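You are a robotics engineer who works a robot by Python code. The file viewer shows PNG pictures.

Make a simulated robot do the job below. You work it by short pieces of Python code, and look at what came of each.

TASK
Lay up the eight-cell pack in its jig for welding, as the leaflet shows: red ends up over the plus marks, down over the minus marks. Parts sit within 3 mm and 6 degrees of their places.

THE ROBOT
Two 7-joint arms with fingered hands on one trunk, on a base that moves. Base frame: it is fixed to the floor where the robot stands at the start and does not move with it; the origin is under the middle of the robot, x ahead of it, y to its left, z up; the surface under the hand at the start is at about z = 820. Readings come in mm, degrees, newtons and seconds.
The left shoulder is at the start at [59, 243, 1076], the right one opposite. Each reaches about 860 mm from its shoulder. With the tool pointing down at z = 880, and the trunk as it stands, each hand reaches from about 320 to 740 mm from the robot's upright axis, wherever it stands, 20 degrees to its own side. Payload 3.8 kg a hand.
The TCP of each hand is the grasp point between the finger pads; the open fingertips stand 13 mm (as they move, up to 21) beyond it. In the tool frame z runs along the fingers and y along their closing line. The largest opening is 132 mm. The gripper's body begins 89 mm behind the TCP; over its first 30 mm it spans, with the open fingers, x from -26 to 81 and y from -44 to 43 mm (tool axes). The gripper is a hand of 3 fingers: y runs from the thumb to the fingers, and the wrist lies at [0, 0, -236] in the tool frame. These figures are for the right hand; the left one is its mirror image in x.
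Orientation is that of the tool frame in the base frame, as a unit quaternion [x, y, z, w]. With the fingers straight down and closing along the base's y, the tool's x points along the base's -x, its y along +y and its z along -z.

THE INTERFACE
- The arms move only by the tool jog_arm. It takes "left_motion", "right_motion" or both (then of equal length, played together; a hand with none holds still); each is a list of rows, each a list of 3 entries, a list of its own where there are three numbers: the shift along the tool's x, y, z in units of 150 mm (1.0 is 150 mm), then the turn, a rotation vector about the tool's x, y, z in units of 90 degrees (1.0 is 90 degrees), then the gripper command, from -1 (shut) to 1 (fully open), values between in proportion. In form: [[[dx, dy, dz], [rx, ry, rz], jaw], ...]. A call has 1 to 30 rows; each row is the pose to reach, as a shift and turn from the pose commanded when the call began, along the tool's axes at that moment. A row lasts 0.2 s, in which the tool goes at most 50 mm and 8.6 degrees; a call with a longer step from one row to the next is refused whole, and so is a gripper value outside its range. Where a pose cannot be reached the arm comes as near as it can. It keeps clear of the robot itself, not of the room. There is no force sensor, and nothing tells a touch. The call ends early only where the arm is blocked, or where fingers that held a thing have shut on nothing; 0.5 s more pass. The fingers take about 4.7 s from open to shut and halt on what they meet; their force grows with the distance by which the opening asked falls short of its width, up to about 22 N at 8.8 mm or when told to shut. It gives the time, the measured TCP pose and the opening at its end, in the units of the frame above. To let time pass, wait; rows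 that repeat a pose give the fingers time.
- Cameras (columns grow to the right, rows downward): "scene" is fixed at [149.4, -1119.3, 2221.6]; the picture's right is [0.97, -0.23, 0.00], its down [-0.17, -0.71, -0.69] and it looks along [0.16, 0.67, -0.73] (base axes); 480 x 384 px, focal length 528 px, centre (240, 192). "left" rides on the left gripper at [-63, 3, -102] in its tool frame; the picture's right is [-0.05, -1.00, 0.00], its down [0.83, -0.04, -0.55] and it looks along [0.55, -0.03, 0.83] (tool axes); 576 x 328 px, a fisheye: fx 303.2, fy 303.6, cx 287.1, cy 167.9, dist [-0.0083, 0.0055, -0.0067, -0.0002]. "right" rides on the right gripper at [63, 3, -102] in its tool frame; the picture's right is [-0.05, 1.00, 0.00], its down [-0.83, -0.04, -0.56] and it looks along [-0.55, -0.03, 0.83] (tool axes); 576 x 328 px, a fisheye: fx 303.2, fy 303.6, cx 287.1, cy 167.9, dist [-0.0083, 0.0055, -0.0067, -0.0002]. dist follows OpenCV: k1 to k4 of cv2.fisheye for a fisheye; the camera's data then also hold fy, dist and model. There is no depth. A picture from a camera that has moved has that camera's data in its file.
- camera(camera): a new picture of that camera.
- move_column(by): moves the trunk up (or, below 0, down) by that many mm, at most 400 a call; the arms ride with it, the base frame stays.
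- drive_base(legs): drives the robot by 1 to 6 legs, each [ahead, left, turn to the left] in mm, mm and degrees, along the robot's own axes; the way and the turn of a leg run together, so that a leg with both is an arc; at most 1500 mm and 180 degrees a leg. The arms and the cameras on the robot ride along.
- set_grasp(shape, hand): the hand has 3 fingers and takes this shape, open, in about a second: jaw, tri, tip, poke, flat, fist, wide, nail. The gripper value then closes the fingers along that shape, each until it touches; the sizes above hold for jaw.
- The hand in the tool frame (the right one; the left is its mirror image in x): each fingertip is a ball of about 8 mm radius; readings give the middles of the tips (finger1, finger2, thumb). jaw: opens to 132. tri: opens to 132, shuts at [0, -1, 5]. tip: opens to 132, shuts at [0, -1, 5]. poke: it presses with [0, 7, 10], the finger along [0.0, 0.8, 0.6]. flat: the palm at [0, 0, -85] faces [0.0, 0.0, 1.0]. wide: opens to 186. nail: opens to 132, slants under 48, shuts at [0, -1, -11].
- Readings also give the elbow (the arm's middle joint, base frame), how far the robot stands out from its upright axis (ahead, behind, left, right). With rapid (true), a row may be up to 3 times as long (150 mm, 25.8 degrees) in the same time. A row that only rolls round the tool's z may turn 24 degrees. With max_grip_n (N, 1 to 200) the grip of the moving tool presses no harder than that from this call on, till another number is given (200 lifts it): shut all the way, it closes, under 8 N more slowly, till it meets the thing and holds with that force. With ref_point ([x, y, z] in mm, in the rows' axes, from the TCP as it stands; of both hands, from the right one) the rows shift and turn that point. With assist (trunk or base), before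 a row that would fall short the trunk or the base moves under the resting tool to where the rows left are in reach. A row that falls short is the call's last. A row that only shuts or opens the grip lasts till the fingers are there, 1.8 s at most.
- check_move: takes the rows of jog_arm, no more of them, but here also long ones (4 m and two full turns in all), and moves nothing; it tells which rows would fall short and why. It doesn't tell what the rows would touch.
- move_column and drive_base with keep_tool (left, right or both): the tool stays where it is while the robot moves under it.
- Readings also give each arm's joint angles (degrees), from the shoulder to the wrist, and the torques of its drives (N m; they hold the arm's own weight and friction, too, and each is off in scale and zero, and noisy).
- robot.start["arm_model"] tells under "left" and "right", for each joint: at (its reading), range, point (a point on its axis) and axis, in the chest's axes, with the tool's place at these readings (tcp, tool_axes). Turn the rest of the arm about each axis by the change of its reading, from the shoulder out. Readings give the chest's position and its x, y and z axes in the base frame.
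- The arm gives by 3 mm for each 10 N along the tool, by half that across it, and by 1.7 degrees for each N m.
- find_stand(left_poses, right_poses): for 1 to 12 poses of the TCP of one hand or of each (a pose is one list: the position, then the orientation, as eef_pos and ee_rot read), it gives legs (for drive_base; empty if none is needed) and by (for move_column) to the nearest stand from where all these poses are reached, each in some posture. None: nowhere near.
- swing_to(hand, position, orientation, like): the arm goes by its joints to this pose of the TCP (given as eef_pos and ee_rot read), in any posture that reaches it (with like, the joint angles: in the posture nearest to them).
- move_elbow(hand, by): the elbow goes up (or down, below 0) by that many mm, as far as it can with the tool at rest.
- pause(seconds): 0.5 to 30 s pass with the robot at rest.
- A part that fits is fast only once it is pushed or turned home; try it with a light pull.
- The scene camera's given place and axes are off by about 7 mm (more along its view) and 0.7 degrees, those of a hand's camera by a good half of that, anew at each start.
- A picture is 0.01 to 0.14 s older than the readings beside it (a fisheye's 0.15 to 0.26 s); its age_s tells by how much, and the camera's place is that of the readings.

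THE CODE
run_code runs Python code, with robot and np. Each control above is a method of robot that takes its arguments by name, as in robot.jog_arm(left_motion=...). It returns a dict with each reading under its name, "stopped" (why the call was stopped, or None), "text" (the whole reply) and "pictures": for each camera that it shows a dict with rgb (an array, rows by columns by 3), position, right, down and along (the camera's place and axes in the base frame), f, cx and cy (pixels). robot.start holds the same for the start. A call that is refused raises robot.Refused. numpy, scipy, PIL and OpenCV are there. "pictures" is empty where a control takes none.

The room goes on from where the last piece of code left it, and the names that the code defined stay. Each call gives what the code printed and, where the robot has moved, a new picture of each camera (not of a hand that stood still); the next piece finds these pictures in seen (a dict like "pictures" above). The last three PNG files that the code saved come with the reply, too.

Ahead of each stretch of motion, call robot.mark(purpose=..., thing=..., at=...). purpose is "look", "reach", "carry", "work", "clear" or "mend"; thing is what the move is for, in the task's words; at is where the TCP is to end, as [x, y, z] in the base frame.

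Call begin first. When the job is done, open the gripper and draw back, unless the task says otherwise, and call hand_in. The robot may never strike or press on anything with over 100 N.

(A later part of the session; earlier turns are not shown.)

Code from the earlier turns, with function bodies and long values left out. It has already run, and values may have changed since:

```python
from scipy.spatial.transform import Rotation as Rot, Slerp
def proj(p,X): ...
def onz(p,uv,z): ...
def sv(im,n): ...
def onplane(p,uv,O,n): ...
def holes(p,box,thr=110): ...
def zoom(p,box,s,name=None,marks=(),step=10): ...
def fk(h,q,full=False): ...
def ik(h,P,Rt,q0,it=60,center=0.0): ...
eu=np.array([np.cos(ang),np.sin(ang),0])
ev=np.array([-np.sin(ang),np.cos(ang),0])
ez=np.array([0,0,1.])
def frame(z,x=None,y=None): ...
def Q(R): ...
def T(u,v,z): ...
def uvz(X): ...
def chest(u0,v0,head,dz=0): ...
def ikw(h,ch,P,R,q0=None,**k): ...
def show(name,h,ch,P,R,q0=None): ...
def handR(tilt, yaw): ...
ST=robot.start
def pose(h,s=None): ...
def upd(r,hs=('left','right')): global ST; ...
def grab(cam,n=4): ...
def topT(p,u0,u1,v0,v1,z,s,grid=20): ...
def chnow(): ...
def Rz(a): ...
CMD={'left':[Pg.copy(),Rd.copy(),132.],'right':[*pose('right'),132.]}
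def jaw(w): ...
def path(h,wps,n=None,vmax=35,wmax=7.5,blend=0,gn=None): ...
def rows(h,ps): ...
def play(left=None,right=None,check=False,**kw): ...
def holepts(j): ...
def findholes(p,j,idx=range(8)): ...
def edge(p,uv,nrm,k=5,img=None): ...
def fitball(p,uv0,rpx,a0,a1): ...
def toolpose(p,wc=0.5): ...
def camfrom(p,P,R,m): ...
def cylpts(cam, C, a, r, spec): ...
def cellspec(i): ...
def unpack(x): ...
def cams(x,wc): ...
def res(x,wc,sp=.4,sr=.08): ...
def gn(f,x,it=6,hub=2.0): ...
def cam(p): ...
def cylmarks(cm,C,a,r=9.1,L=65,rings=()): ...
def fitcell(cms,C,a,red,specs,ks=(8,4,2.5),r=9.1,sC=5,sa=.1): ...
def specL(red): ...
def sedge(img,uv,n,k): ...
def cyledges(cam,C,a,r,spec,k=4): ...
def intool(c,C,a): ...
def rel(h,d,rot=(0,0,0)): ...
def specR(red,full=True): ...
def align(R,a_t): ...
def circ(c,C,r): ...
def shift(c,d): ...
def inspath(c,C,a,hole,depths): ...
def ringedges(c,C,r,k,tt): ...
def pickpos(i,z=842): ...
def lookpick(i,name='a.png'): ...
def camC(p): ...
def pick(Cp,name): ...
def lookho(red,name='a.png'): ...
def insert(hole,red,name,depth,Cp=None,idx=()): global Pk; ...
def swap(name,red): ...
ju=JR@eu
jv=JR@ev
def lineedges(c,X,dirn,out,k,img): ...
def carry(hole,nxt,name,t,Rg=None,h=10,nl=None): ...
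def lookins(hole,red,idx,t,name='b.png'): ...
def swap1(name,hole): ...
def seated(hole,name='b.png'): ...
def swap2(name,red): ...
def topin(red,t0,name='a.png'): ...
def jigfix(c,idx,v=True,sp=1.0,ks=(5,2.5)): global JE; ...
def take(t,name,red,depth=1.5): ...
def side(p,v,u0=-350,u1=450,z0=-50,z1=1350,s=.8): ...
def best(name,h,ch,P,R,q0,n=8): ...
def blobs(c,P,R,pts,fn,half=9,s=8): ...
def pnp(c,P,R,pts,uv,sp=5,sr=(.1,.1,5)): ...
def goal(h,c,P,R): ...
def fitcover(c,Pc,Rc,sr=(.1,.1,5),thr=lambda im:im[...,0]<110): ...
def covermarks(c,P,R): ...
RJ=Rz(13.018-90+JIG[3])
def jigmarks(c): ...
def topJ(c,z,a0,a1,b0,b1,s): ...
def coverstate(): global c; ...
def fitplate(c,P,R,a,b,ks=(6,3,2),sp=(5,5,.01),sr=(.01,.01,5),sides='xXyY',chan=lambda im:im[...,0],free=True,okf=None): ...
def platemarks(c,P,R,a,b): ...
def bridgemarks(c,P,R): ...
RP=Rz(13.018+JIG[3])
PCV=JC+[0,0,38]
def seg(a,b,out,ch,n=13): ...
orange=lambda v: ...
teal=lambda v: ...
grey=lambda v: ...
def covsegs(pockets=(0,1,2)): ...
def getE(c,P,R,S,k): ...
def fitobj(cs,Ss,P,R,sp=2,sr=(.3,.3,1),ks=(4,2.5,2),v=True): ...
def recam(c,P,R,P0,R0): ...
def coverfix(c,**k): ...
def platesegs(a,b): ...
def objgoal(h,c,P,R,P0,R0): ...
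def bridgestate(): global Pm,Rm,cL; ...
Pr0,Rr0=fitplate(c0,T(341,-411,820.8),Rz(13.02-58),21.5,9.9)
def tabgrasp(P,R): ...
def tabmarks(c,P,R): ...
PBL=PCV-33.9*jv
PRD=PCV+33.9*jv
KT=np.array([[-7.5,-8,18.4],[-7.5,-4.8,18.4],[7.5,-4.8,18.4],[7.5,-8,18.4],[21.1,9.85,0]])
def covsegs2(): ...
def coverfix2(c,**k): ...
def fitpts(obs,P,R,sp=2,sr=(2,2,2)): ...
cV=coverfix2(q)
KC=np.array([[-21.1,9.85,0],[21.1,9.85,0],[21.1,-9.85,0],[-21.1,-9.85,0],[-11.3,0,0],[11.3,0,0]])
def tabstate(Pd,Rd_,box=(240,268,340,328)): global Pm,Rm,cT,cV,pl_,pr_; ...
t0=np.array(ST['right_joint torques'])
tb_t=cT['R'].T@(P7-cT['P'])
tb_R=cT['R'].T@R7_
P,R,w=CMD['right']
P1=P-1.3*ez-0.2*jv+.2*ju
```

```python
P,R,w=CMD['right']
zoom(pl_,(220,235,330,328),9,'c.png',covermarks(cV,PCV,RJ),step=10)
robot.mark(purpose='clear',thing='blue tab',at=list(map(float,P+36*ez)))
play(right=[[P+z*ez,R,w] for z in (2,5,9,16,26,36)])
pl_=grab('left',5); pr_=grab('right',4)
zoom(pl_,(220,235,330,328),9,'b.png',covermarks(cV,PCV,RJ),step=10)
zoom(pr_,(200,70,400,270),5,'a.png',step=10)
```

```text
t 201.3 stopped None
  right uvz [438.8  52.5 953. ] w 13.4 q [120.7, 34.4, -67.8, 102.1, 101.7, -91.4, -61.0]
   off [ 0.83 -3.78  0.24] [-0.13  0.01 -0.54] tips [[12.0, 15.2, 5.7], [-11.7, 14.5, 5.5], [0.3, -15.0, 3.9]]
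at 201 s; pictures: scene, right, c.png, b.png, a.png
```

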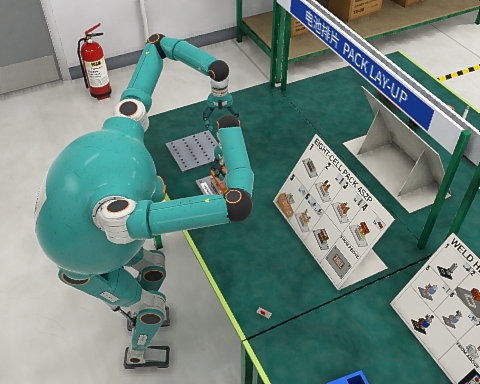

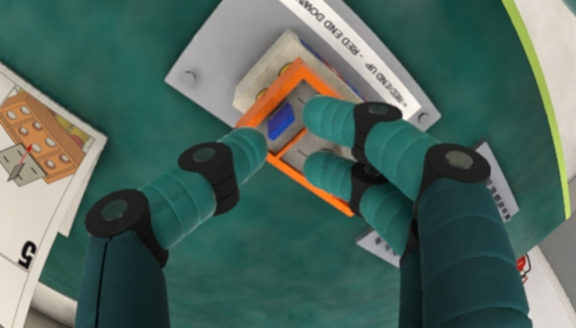

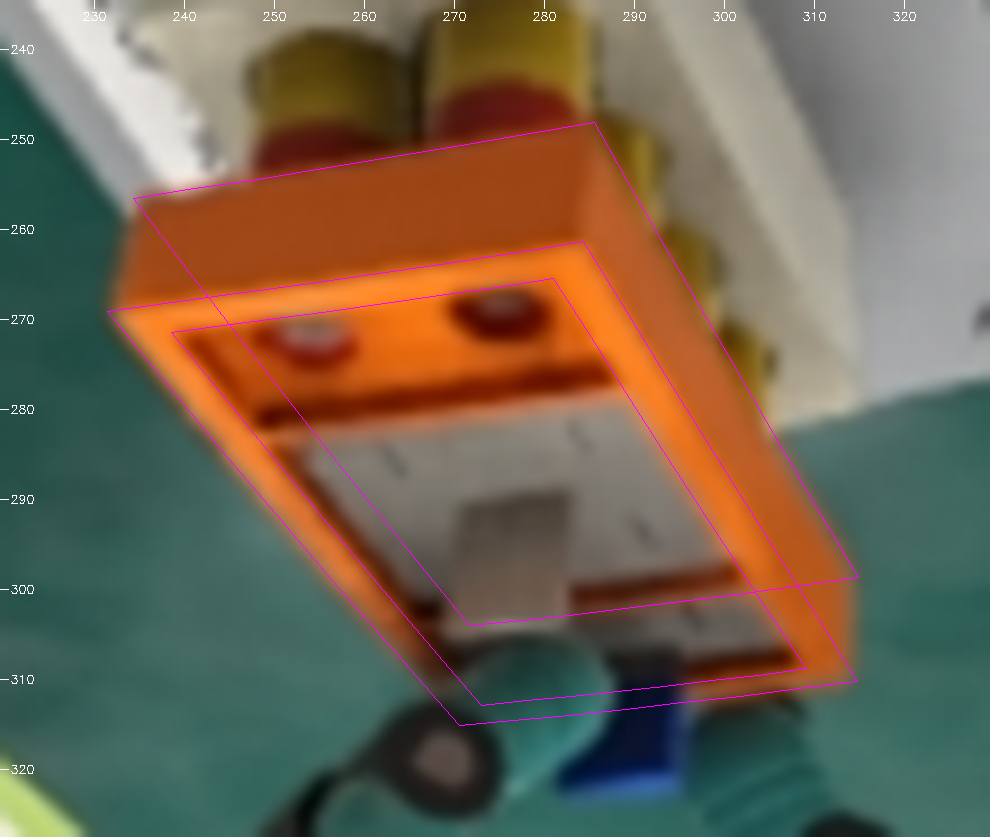

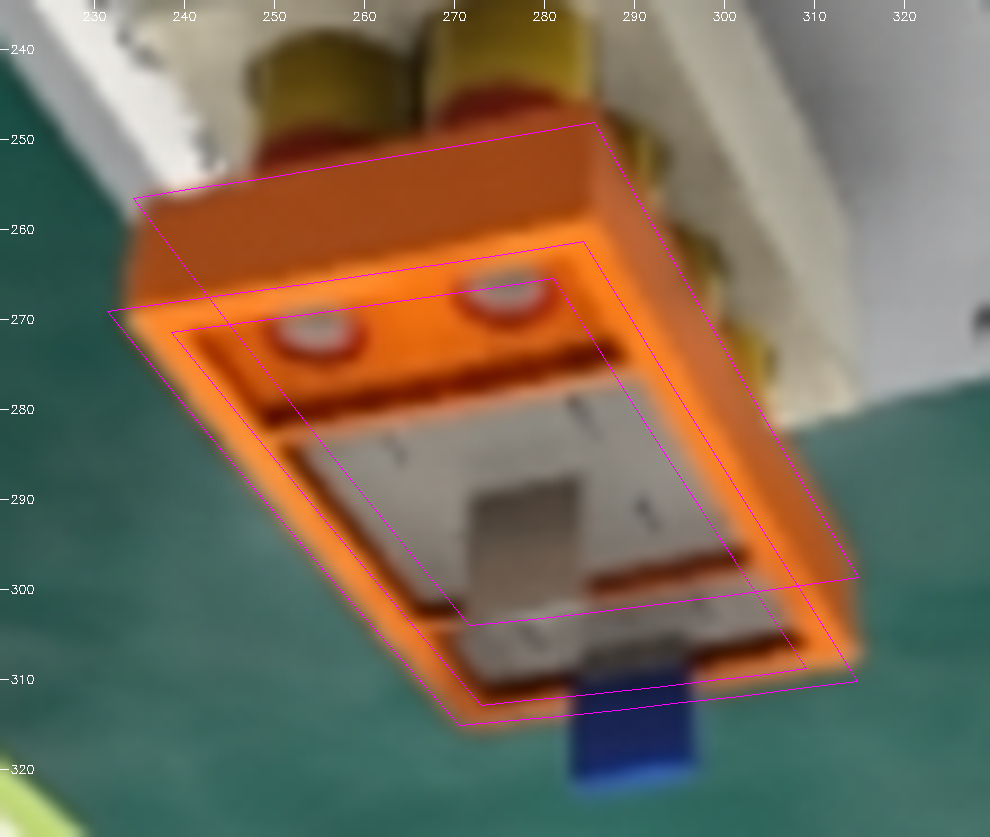

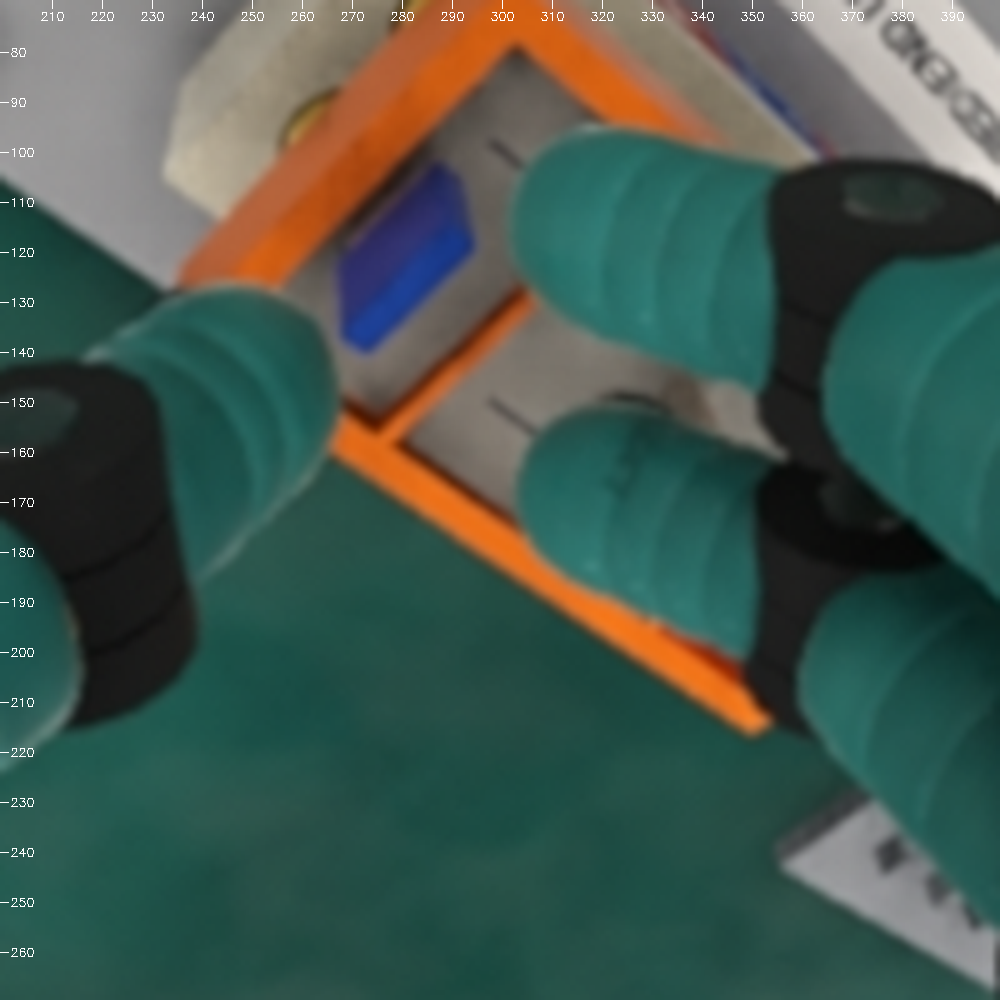

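```python
q=dict(cV); q['rgb']=pl_['rgb']
for i in range(3): q=coverfix2(q,v=True,sp=3,sr=(2,2,2))
cV=q; pl_ok=pl_
zoom(pl_,(220,235,330,328),9,'b.png',covermarks(cV,PCV,RJ)+tabmarks(cV,PBL+.6*ez,RP),step=10)
print(tb_t, Rot.from_matrix(tb_R).as_rotvec(degrees=True))
Pg,Rg=tabgrasp(Pr0,Rr0); print(uvz(Pg))
Ph=Pg.copy(); Ph[2]=880
P,R,w=CMD['right']
Rm_=Slerp([0,1],Rot.from_matrix([R,Rg]))
pp=path('right',[(P+(Ph-P)*np.array([.25,.25,0])+8*ez,Rm_(.25).as_matrix(),16),(Ph+(P-Ph)*np.array([.06,.06,0])+20*ez,Rm_(.95).as_matrix(),16),(Ph,Rg,16)],vmax=40,blend=1.5)
play(right=pp,check=True)
print([uvz(p[0]).round() for p in pp])
```

```text
fit d [ 0.99  0.51 -0.89] [-3.1   0.04 -0.42] n [[16, 4, 8, 0, 3, 9, 9, 7, 6, 7, 0, 5]] res 0.13 sd [0.22 0.96 0.64 0.35 0.19 0.22]
  fit d [-0.   -0.03 -0.02] [-0.11 -0.02  0.07] n [[15, 4, 7, 0, 3, 9, 9, 7, 6, 7, 0, 5]] res 0.11 sd [0.19 0.96 0.65 0.35 0.2  0.22]
  fit d [0.02 0.11 0.08] [-0.05  0.01 -0.04] n [[15, 4, 7, 0, 3, 9, 8, 7, 6, 7, 0, 5]] res 0.13 sd [0.19 0.96 0.66 0.35 0.2  0.22]
[-11.19   2.62  16.22] [  68.36 -162.52   -9.66]
[ 330.15 -412.76  838.48]
15 every row is in reach
right fingertips at the last pose, as now bent (base frame): [[404.0, -315.0, 875.0], [428.0, -317.0, 877.0], [414.0, -345.0, 876.0]]
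[array([435.,  44., 954.]), array([429.,  19., 955.]), array([421., -17., 957.]), array([413., -54., 957.]), array([404., -91., 954.]), array([ 396., -127.,  948.]), array([ 387., -164.,  941.]), array([ 379., -200.,  935.]), array([ 371., -236.,  928.]), array([ 362., -273.,  921.]), array([ 354., -309.,  914.]), array([ 346., -345.,  906.]), array([ 338., -380.,  897.]), array([ 332., -403.,  887.]), array([ 330., -413.,  880.])]
at 201 s; pictures: scene, b.png
```

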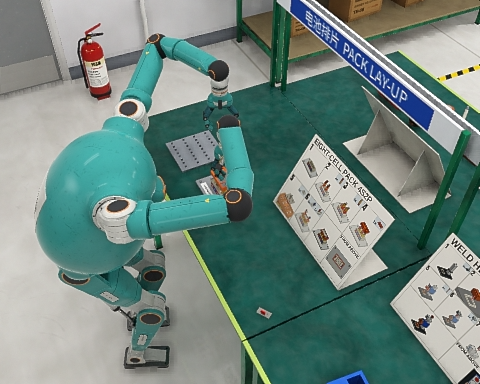

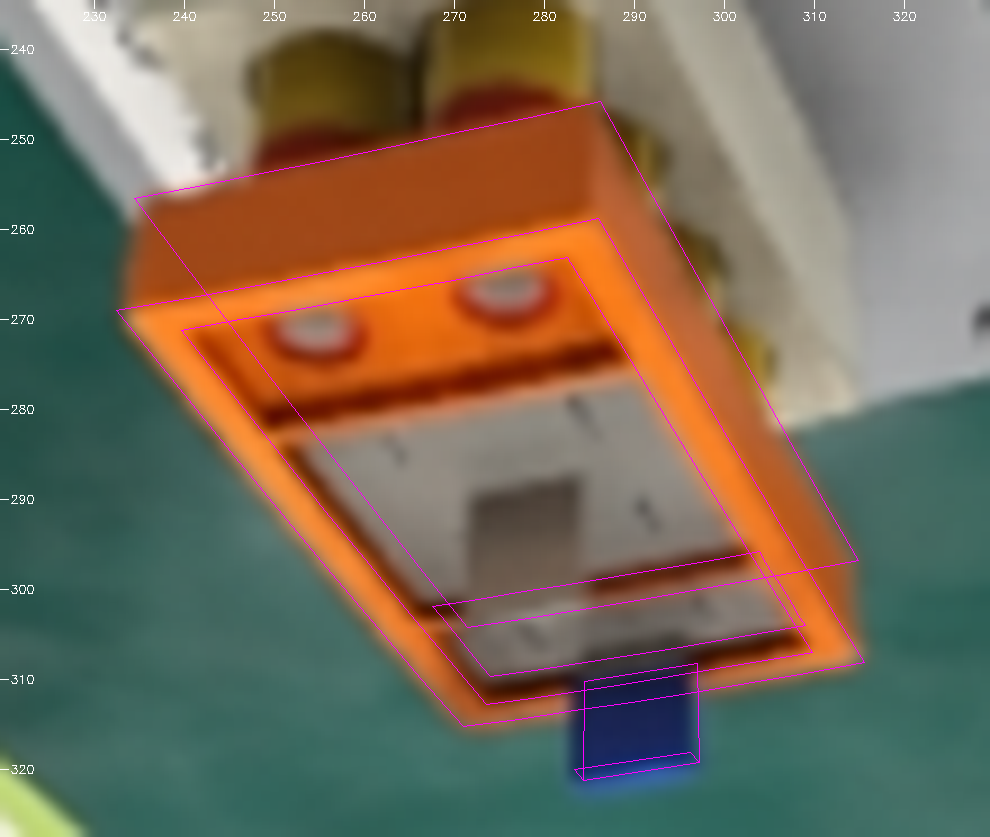

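```python
robot.mark(purpose='reach',thing='red tab',at=list(map(float,Pg)))
play(right=pp)
pr_=grab('right',4); c=cam(pr_)
x0=proj(c,Pr0); print(x0)
zoom(pr_,(200,40,400,220),5,'a.png',tabmarks(c,Pr0,Rr0))
```

```text
t 204.8 stopped None
  right uvz [ 330.64 -415.35  879.5 ] w 16.9 q [89.1, 101.6, -67.0, 107.0, 102.8, -76.5, -66.1]
   off [ 0.48 -2.6  -0.5 ] [-0.   -0.43 -0.35] tips [[11.8, 16.2, 4.7], [-11.7, 15.0, 4.0], [0.1, -16.0, 4.6]]
[295.15 106.29]
at 205 s; pictures: scene, right, a.png
```

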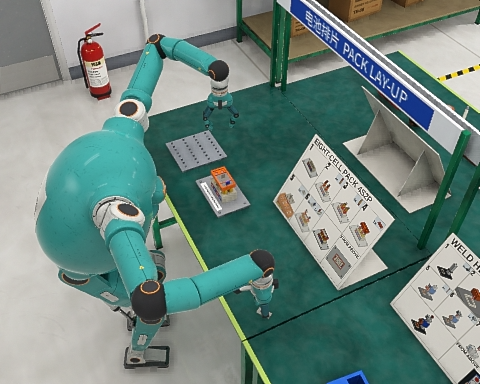

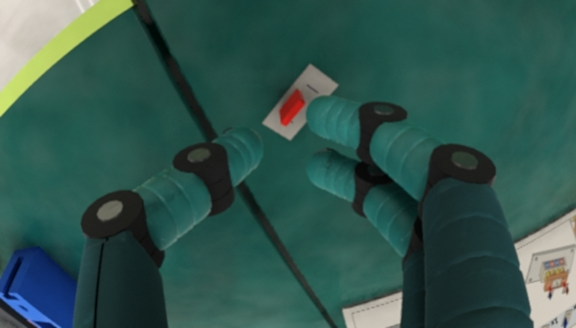

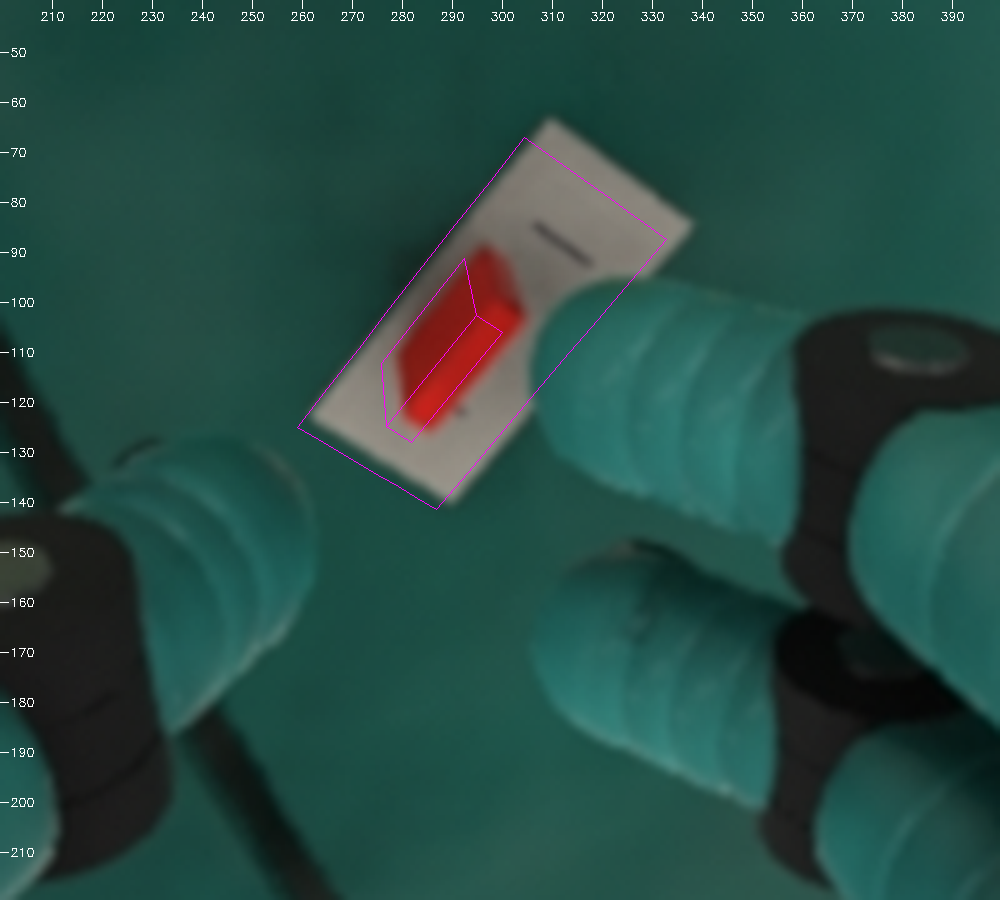

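```python
Pa=onz(c,[299.5,103.5],Pr0[2]) if True else None
Pa=np.array(Pa).ravel()
P1,R1=fitplate(c,Pa,Rr0,21.1,9.85)
P2,R2=fitplate(c,P1,R1,21.1,9.85,ks=(3,2),sp=(5,5,5),free=False)
zoom(pr_,(240,50,360,150),9,'a.png',tabmarks(c,P2,R2))
print(uvz(c['P']), uvz(c['P']-CMD['right'][0]),uvz(Rot.from_matrix(c['R']@CMD['right'][1].T).as_rotvec(degrees=True)))
for PP,RR in ((P1,R1),(P2,R2)):
    g=goal('right',c,*tabgrasp(PP,RR)); print(uvz(g[0]))
print(ST['chest position'],ST['chest axes'])
```

```text
plate [ 341.19 -408.63  820.8 ] yaw -57.74 tilt [-0. -0.] size [43.75 20.42] n [15, 15, 14, 9] res 0.07
plate [ 338.64 -408.29  826.16] yaw -57.75 tilt [-0. -0.] size [42.2 19.7] n [15, 15, 14, 9] res 0.09
[ 329.43 -415.74  879.46] [-0.72 -2.98 -0.54] [-0.02 -0.41 -0.36]
[ 330.18 -407.1   839.02]
[ 327.63 -406.76  844.38]
[50.6, 137.7, 1087.3] [[0.8932, -0.131, -0.4301], [0.1451, 0.9894, 0.0001], [0.4255, -0.0625, 0.9028]]
at 205 s; pictures: a.png
```

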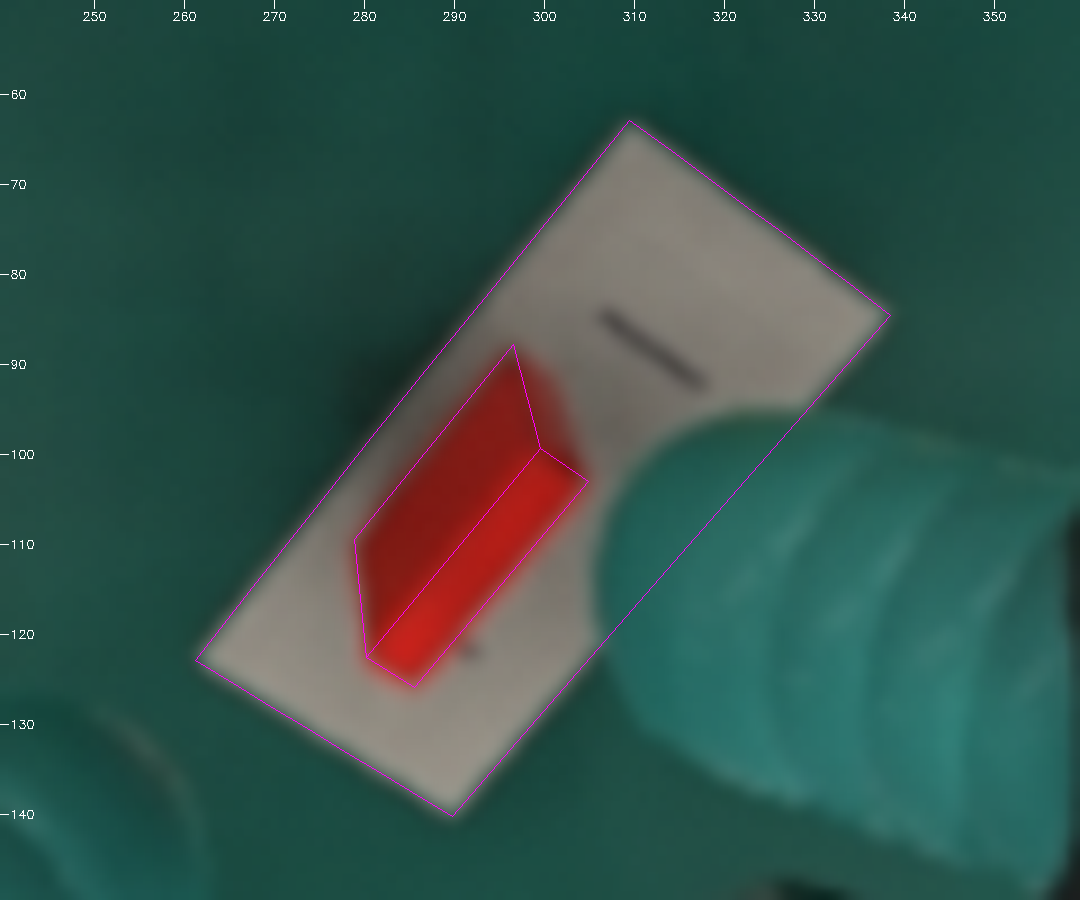

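```python
cA=c; cmdA=[np.array(x) for x in CMD['right'][:2]]
g=goal('right',c,*tabgrasp(P2,R2))
robot.mark(purpose='reach',thing='red tab',at=list(map(float,g[0])))
pp=path('right',[(g[0]+20*ez,g[1],16),(g[0],g[1],16)],vmax=12,blend=.6)
play(right=pp)
pr_=grab('right',4); c=cam(pr_)
P1b,R1b=fitplate(c,P1,R1,21.1,9.85)
P3,R3=fitplate(c,P2,R2,21.1,9.85,ks=(6,3,2),sp=(5,5,5),free=False)
zoom(pr_,(220,90,370,220),7,'a.png',tabmarks(c,P3,R3))
print(uvz(c['P']), uvz(c['P']-CMD['right'][0]),uvz(Rot.from_matrix(c['R']@CMD['right'][1].T).as_rotvec(degrees=True)))
for PP,RR in ((P1b,R1b),(P3,R3)):
    g=goal('right',c,*tabgrasp(PP,RR)); print(uvz(g[0]-CMD['right'][0]))
```

```text
t 206.2 stopped None
  right uvz [ 327.2  -408.91  845.4 ] w 16.9 q [90.9, 100.6, -74.1, 108.7, 100.3, -71.7, -64.4]
   off [-0.43 -2.15  1.02] [-0.32 -0.17 -0.1 ] tips [[11.8, 16.2, 4.7], [-11.7, 15.0, 4.0], [0.1, -16.0, 4.6]]
plate [ 341.59 -408.21  820.8 ] yaw -57.50 tilt [-0. -0.] size [42.01 19.85] n [0, 11, 4, 11] res 0.05
plate [ 339.7  -407.55  823.13] yaw -57.45 tilt [-0. -0.] size [42.2 19.7] n [0, 12, 5, 11] res 0.07
[ 326.68 -409.    845.95] [-0.96 -2.24  1.58] [-0.32 -0.23 -0.14]
[ 3.19 -0.71 -7.48]
[ 1.31 -0.06 -5.15]
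at 206 s; pictures: scene, right, a.png
```

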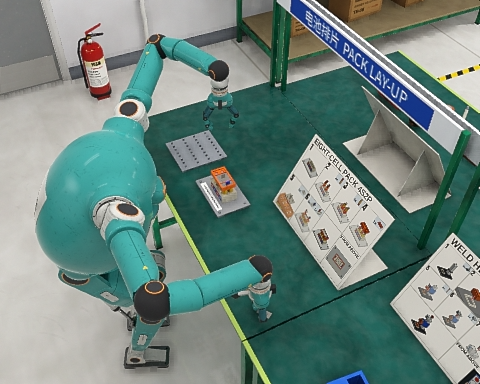

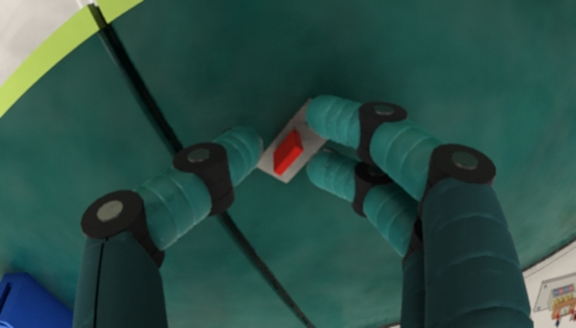

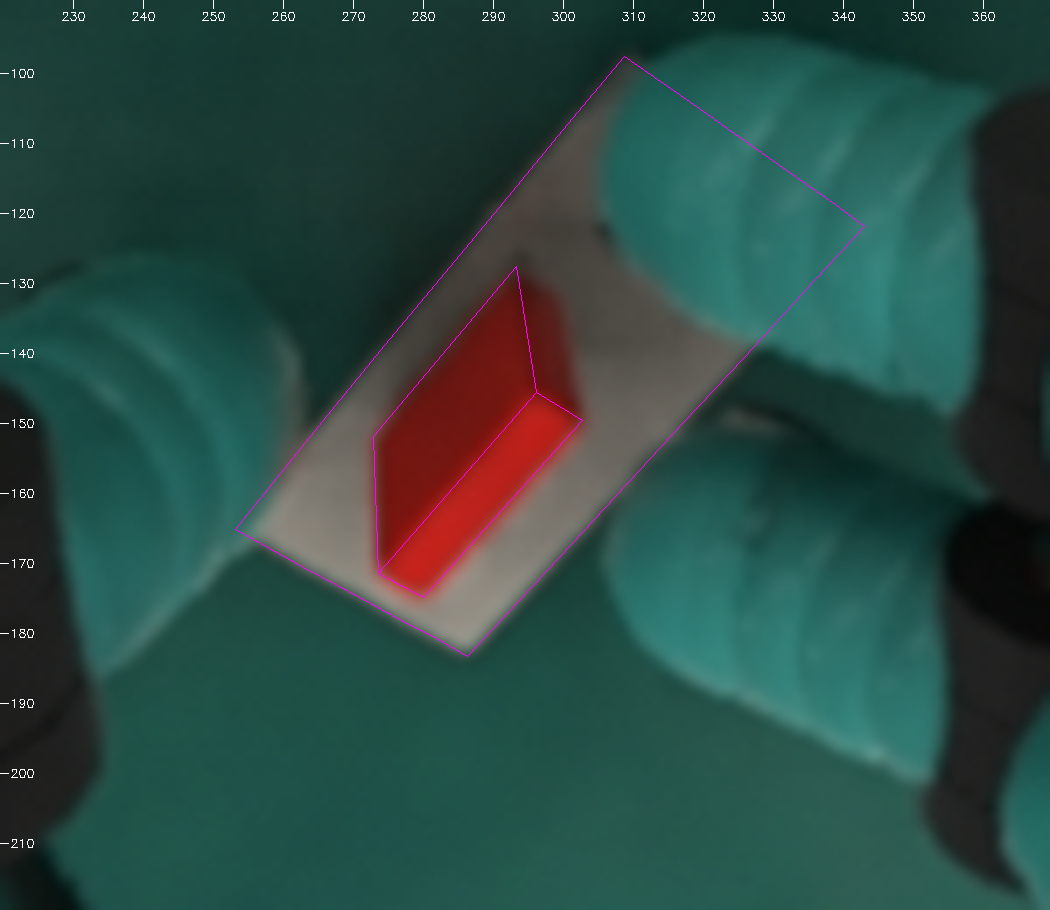

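```python
pr_=grab('right',8); c=cam(pr_)
q=dict(pr_); q['rgb']=np.clip((pr_['rgb']/255.)**.6*300,0,255).astype(np.uint8)
zoom(q,(285,85,325,130),20,'a.png',[proj(c,P3+R3@k) for k in KC],step=5)
print(c['R'].T@(P3-c['P']))
```

```text
[-10.85   4.04  23.64]
at 206 s; pictures: a.png
```

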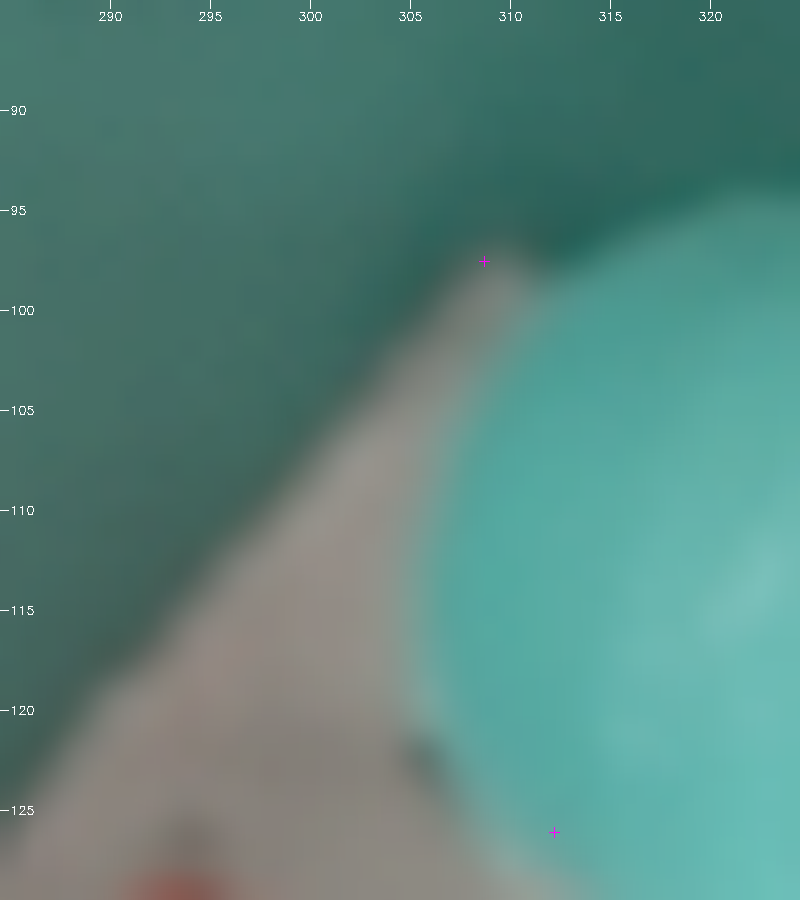

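```python
uv=np.array([proj(c,P3+R3@KC[1]),proj(c,P3+R3@KC[2]),[309.5,96.1]])
P4,R4=fitpts([(c,KC[[1,2,3]],uv,.3)],P3,R3,sp=5,sr=(.01,.01,2))
print(uvz(P4), c['R'].T@(P4-c['P']))
g=goal('right',c,*tabgrasp(P4,R4)); print(uvz(g[0]-CMD['right'][0]))
g=(g[0]-.4*ez,g[1])
robot.mark(purpose='reach',thing='red tab',at=list(map(float,g[0])))
play(right=path('right',[(g[0],g[1],16)],n=2))
pr_=grab('right',6); c=cam(pr_)
q=dict(pr_); q['rgb']=np.clip((pr_['rgb']/255.)**.7*290,0,255).astype(np.uint8)
zoom(q,(235,95,345,205),9,'a.png',tabmarks(c,P4,R4))
print(c['R'].T@(P4-c['P']))
```

```text
pts res [ 0.9  0.3 -0.8 -0.7 -0.1  0.4] sd [0.29 0.08 0.45 0.01 0.01 0.21]
[ 338.45 -407.03  824.86] [-9.58  4.26 21.86]
[ 0.05  0.46 -3.42]
t 207.0 stopped None
  right uvz [ 326.85 -408.22  841.6 ] w 16.9 q [90.3, 100.6, -74.3, 108.5, 100.5, -70.8, -64.8]
   off [-0.84 -1.92  1.04] [-0.2  -0.21 -0.16] tips [[11.8, 16.2, 4.7], [-11.7, 15.0, 4.0], [0.1, -16.0, 4.6]]
[-9.6   3.86 17.51]
at 207 s; pictures: scene, right, a.png
```

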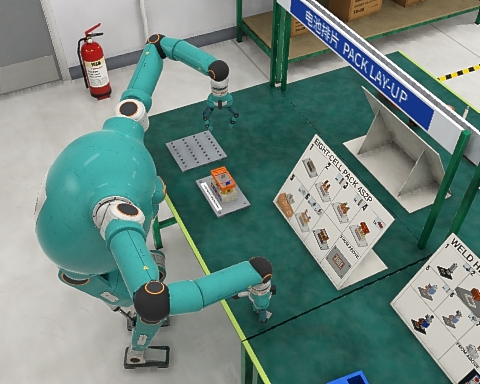

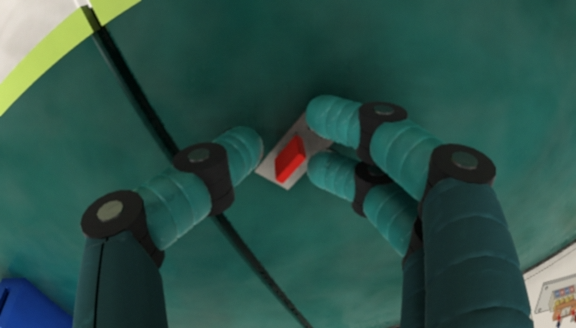

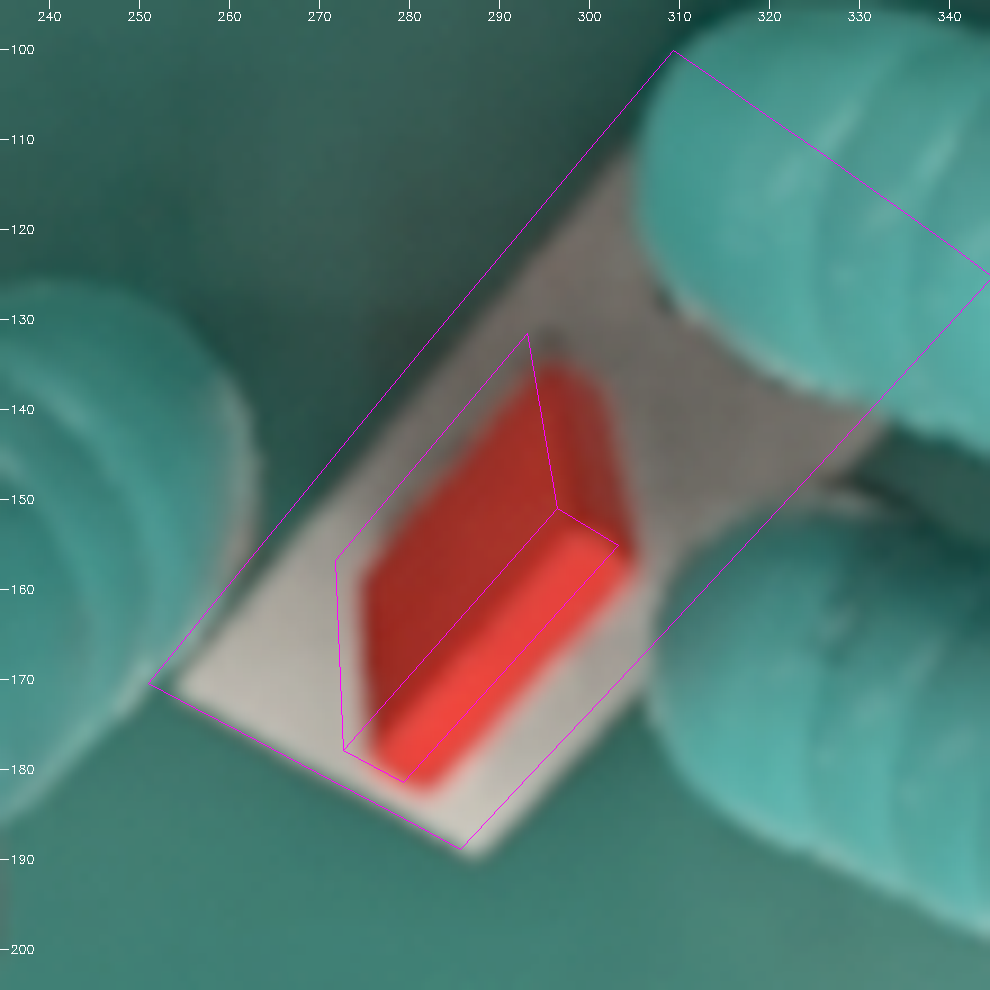

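```python
P,R,w=CMD['right']
play(right=[[P,R,0]],max_grip_n=5)
pr_=grab('right',6); c=cam(pr_)
q=dict(pr_); q['rgb']=np.clip((pr_['rgb']/255.)**.7*290,0,255).astype(np.uint8)
zoom(q,(235,95,345,205),9,'a.png',tabmarks(c,c['P']+c['R']@tb_t,c['R']@tb_R))
```

```text
t 208.3 stopped None
  right uvz [ 326.97 -408.14  841.5 ] w 0.1 q [90.3, 100.5, -74.3, 108.5, 100.5, -70.8, -64.8]
   off [-0.72 -1.84  0.94] [-0.2  -0.21 -0.16] tips [[11.7, 3.3, 4.3], [-11.8, 5.6, 5.3], [0.0, -8.0, 4.5]]
at 208 s; pictures: scene, right, a.png
```

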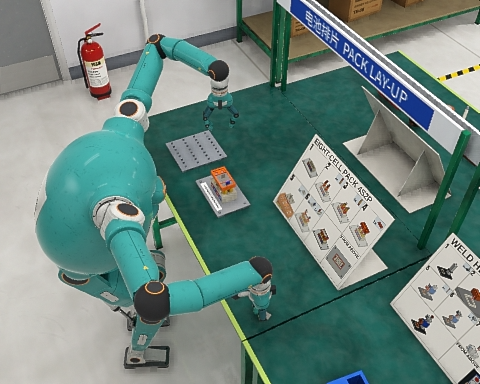

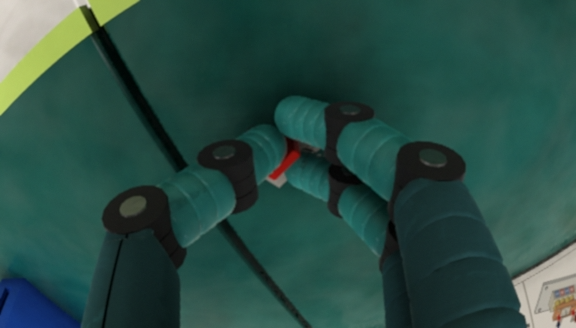

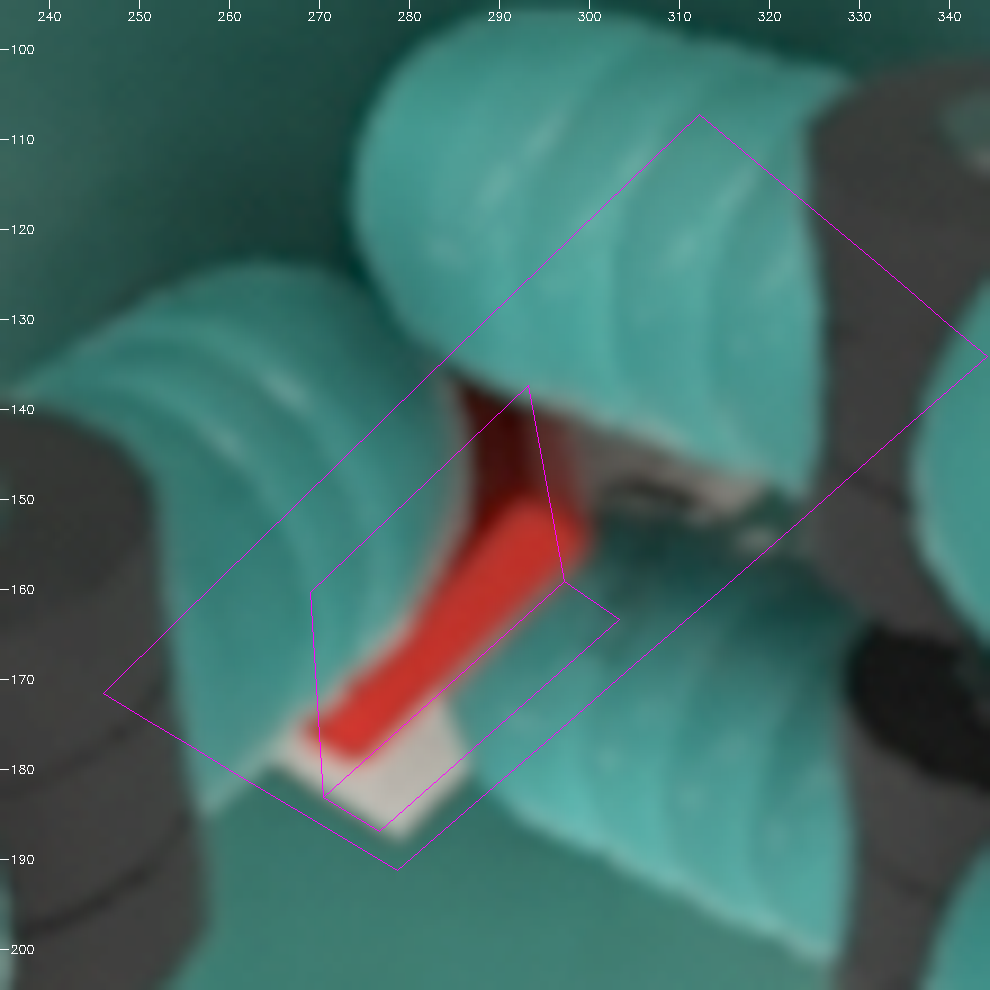

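```python
P,R,w=CMD['right']
cG=c
robot.mark(purpose='carry',thing='red tab',at=list(map(float,PRD+18*ez)))
play(right=[[P+z*ez,R,0] for z in (.3,1.5,4,9,16,24)])
pr_=grab('right',6); c=cam(pr_)
q=dict(pr_); q['rgb']=np.clip((pr_['rgb']/255.)**.7*290,0,255).astype(np.uint8)
zoom(q,(250,130,330,200),14,'a.png',step=5)
```

```text
t 210.0 stopped None
  right uvz [ 326.71 -408.8   864.4 ] w 0.1 q [91.9, 101.6, -72.4, 108.5, 102.1, -74.0, -65.1]
   off [-0.97 -2.5  -0.16] [-0.2  -0.21 -0.16] tips [[12.6, 2.3, 4.8], [-11.8, 5.6, 5.3], [0.6, -7.2, 3.6]]
at 210 s; pictures: scene, right, a.png
```

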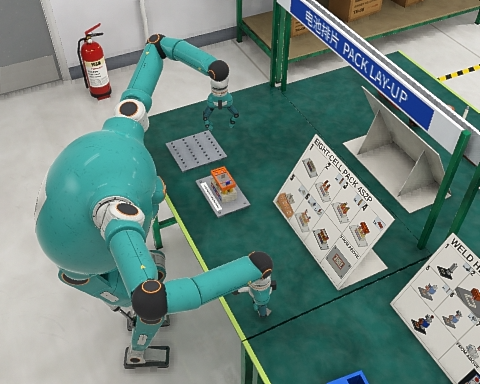

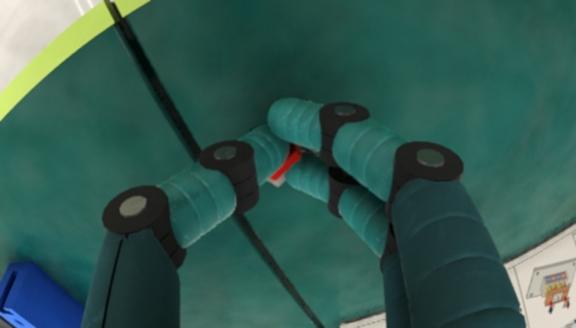

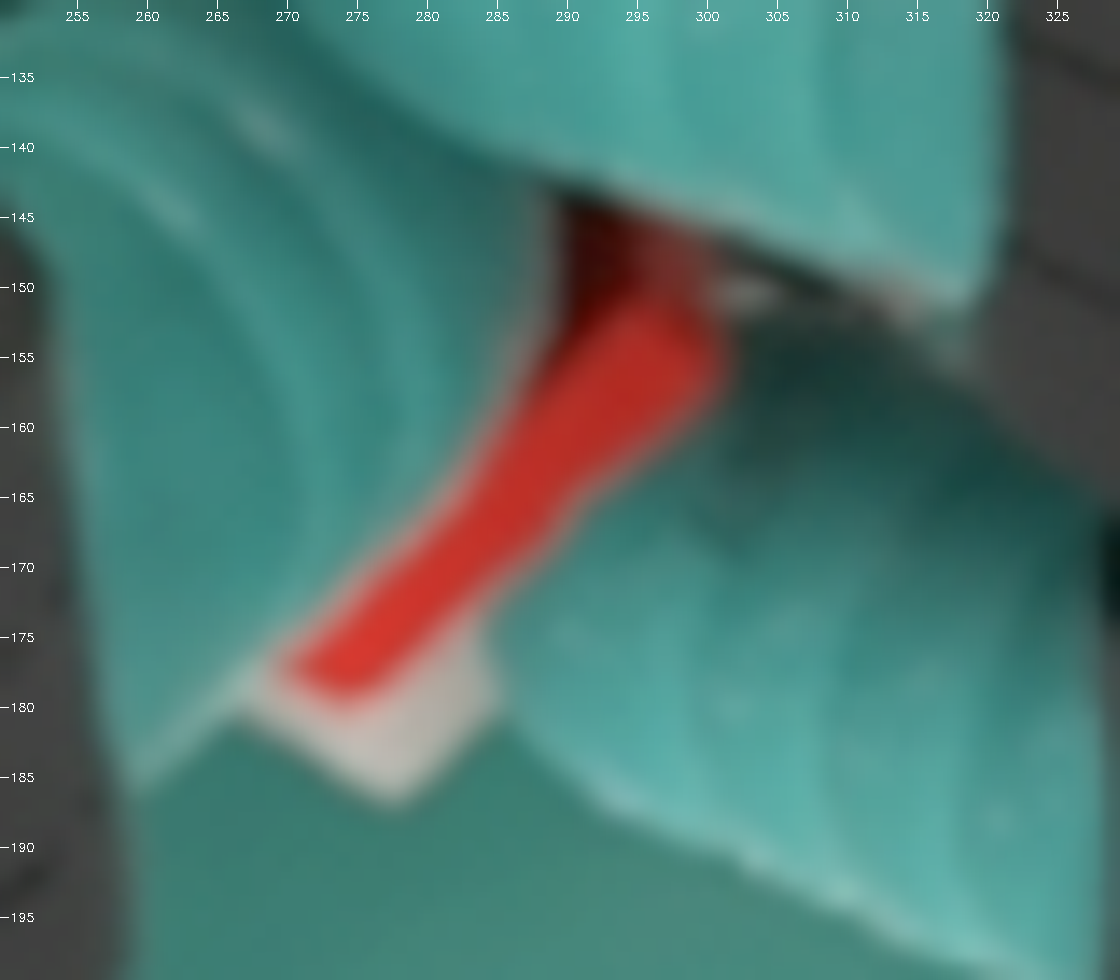

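```python
uv0=np.array([[293.5,150.3],[300.2,155],[274.3,179.3],[268,175.3],[278.8,188.]])
uv1=np.array([[295.2,151.5],[301.7,156],[274.7,180.4],[268.8,176.6],[277.7,187.5]])
Pa,Ra=fitpts([(cG,KT,uv0,.4)],P4,R4,sp=np.array([5,5,.7]),sr=(.3,.3,10))
print(uvz(Pa),cG['R'].T@(Pa-cG['P']),uvz(Rot.from_matrix(Ra@R4.T).as_rotvec(degrees=True)))
Pa2,Ra2=fitpts([(cG,KT,uv0,.4)],P4,R4,sp=np.array([5,5,.7]),sr=(5,5,10))
print(uvz(Pa2),cG['R'].T@(Pa2-cG['P']),Rot.from_matrix(R4.T@Ra2).as_rotvec(degrees=True))
t_=cG['R'].T@(Pa-cG['P']); R_=cG['R'].T@Ra
Pb,Rb=fitpts([(c,KT,uv1,.4)],c['P']+c['R']@t_,c['R']@R_,sp=np.array([3,3,.5]),sr=(5,5,10))
rt_t=c['R'].T@(Pb-c['P']); rt_R=c['R'].T@Rb
print(rt_t,Rot.from_matrix(R_.T@rt_R).as_rotvec(degrees=True),Rot.from_matrix(tb_R.T@rt_R).as_rotvec(degrees=True))
print('tips in tab', [ (rt_R.T@(np.array(t)-rt_t)).round(1) for t in ST['right_fingertips']])
RRD=Rz(180)@RP
Rh=RRD@rt_R.T; Ph=PRD-.4*jv-Rh@rt_t
print(uvz(Ph),uvz(Rh[:,2]),np.degrees(np.arctan2(-Rh[:,1]@eu,Rh[:,1]@ev)))
P,R,w=CMD['right']
print(uvz(Rot.from_matrix(Rh@R.T).as_rotvec(degrees=True)))
S_=Slerp([0,1],Rot.from_matrix([R,Rh]))
Pv=Ph+2.5*ev+32*ez
def mid(a,z): X=P+(Pv-P)*a; X[2]=z; return X
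pp=path('right',[(mid(.1,900),S_(.12).as_matrix(),0),(mid(.55,968),S_(.7).as_matrix(),0),(mid(.93,966),Rh,0),(Pv,Rh,0)],vmax=32,blend=1.5)
r=play(right=pp,check=True)
print([uvz(p[0]).round() for p in pp])
print('left elbow',uvz(ST['left_elbow']),'left',uvz(ST['left_eef_pos']))
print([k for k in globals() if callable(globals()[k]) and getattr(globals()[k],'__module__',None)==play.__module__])
```

```text
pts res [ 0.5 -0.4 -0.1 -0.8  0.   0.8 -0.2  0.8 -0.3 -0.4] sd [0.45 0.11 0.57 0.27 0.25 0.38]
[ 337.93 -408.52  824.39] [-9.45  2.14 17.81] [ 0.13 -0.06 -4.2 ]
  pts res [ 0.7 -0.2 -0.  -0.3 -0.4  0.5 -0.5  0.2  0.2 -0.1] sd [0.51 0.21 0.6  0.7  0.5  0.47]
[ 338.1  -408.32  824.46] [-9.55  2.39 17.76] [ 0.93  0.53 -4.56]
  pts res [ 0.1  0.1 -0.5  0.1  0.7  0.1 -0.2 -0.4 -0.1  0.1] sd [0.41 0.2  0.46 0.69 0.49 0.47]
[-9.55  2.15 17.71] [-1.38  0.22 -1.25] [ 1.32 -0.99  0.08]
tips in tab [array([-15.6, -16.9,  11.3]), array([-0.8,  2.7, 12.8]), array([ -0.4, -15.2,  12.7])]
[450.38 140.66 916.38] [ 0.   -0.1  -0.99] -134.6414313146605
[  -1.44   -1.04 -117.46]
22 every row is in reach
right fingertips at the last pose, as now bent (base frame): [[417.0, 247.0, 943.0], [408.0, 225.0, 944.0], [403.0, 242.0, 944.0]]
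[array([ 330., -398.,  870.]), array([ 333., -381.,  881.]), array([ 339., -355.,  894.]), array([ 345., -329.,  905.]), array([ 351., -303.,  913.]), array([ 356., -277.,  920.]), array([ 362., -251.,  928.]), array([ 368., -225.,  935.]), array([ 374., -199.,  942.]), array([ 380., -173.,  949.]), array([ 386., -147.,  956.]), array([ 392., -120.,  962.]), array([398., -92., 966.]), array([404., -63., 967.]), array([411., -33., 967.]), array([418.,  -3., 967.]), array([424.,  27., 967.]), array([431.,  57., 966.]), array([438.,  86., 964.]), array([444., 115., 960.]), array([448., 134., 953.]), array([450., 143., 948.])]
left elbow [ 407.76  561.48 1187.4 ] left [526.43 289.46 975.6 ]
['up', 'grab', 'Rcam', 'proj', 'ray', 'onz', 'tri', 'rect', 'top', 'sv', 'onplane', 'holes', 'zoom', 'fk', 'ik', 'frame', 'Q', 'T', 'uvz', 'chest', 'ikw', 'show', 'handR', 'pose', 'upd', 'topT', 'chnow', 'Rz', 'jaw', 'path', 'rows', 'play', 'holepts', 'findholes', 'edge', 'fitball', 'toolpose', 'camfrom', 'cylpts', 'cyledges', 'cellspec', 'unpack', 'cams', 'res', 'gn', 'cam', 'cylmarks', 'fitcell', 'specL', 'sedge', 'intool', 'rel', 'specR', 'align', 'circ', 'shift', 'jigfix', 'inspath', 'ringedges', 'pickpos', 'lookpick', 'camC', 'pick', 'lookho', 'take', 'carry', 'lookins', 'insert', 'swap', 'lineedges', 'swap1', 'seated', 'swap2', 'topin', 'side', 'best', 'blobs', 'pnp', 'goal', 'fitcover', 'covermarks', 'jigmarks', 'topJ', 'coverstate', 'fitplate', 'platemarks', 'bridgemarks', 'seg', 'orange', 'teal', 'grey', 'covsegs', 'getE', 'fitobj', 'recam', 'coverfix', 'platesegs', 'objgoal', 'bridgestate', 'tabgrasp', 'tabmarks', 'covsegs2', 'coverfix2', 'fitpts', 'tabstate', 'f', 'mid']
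at 210 s; pictures: scene
```

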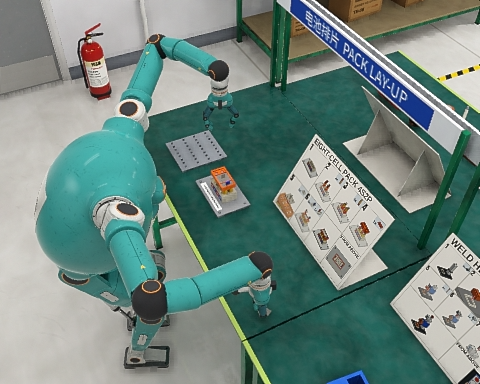

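```python
robot.mark(purpose='carry',thing='red tab',at=list(map(float,Ph)))
Pv=Ph+2.5*ev+22*ez
pp=path('right',[(mid(.1,900),S_(.12).as_matrix(),0),(mid(.55,966),S_(.7).as_matrix(),0),(mid(.96,960),Rh,0),(Pv,Rh,0)],vmax=30,blend=1.2)
print([uvz(p[0]).round() for p in pp[-7:]])
play(right=pp)
pr_=grab('right',6); c=cam(pr_); pl_=grab('left',5)
Pm=c['P']+c['R']@rt_t; Rm=c['R']@rt_R
zoom(pr_,(200,50,400,260),5,'a.png',tabmarks(c,Pm,Rm)+covermarks(c,PCV,RJ)[::2])
zoom(pl_,(210,235,330,328),9,'b.png',tabmarks(cV,Pm,Rm),step=10)
```

```text
[array([421.,  12., 963.]), array([427.,  40., 962.]), array([434.,  68., 961.]), array([440.,  95., 960.]), array([445., 121., 954.]), array([449., 136., 945.]), array([450., 143., 938.])]
t 215.0 stopped None
  right uvz [451.13 140.9  937.8 ] w 0.1 q [132.5, 14.2, -77.7, 83.5, 103.3, -93.1, 121.2]
   off [ 0.75 -2.27 -0.58] [-0.24  0.02 -0.28] tips [[12.6, 2.3, 4.8], [-11.8, 5.6, 5.3], [0.6, -7.2, 3.6]]
at 215 s; pictures: scene, right, a.png, b.png
```

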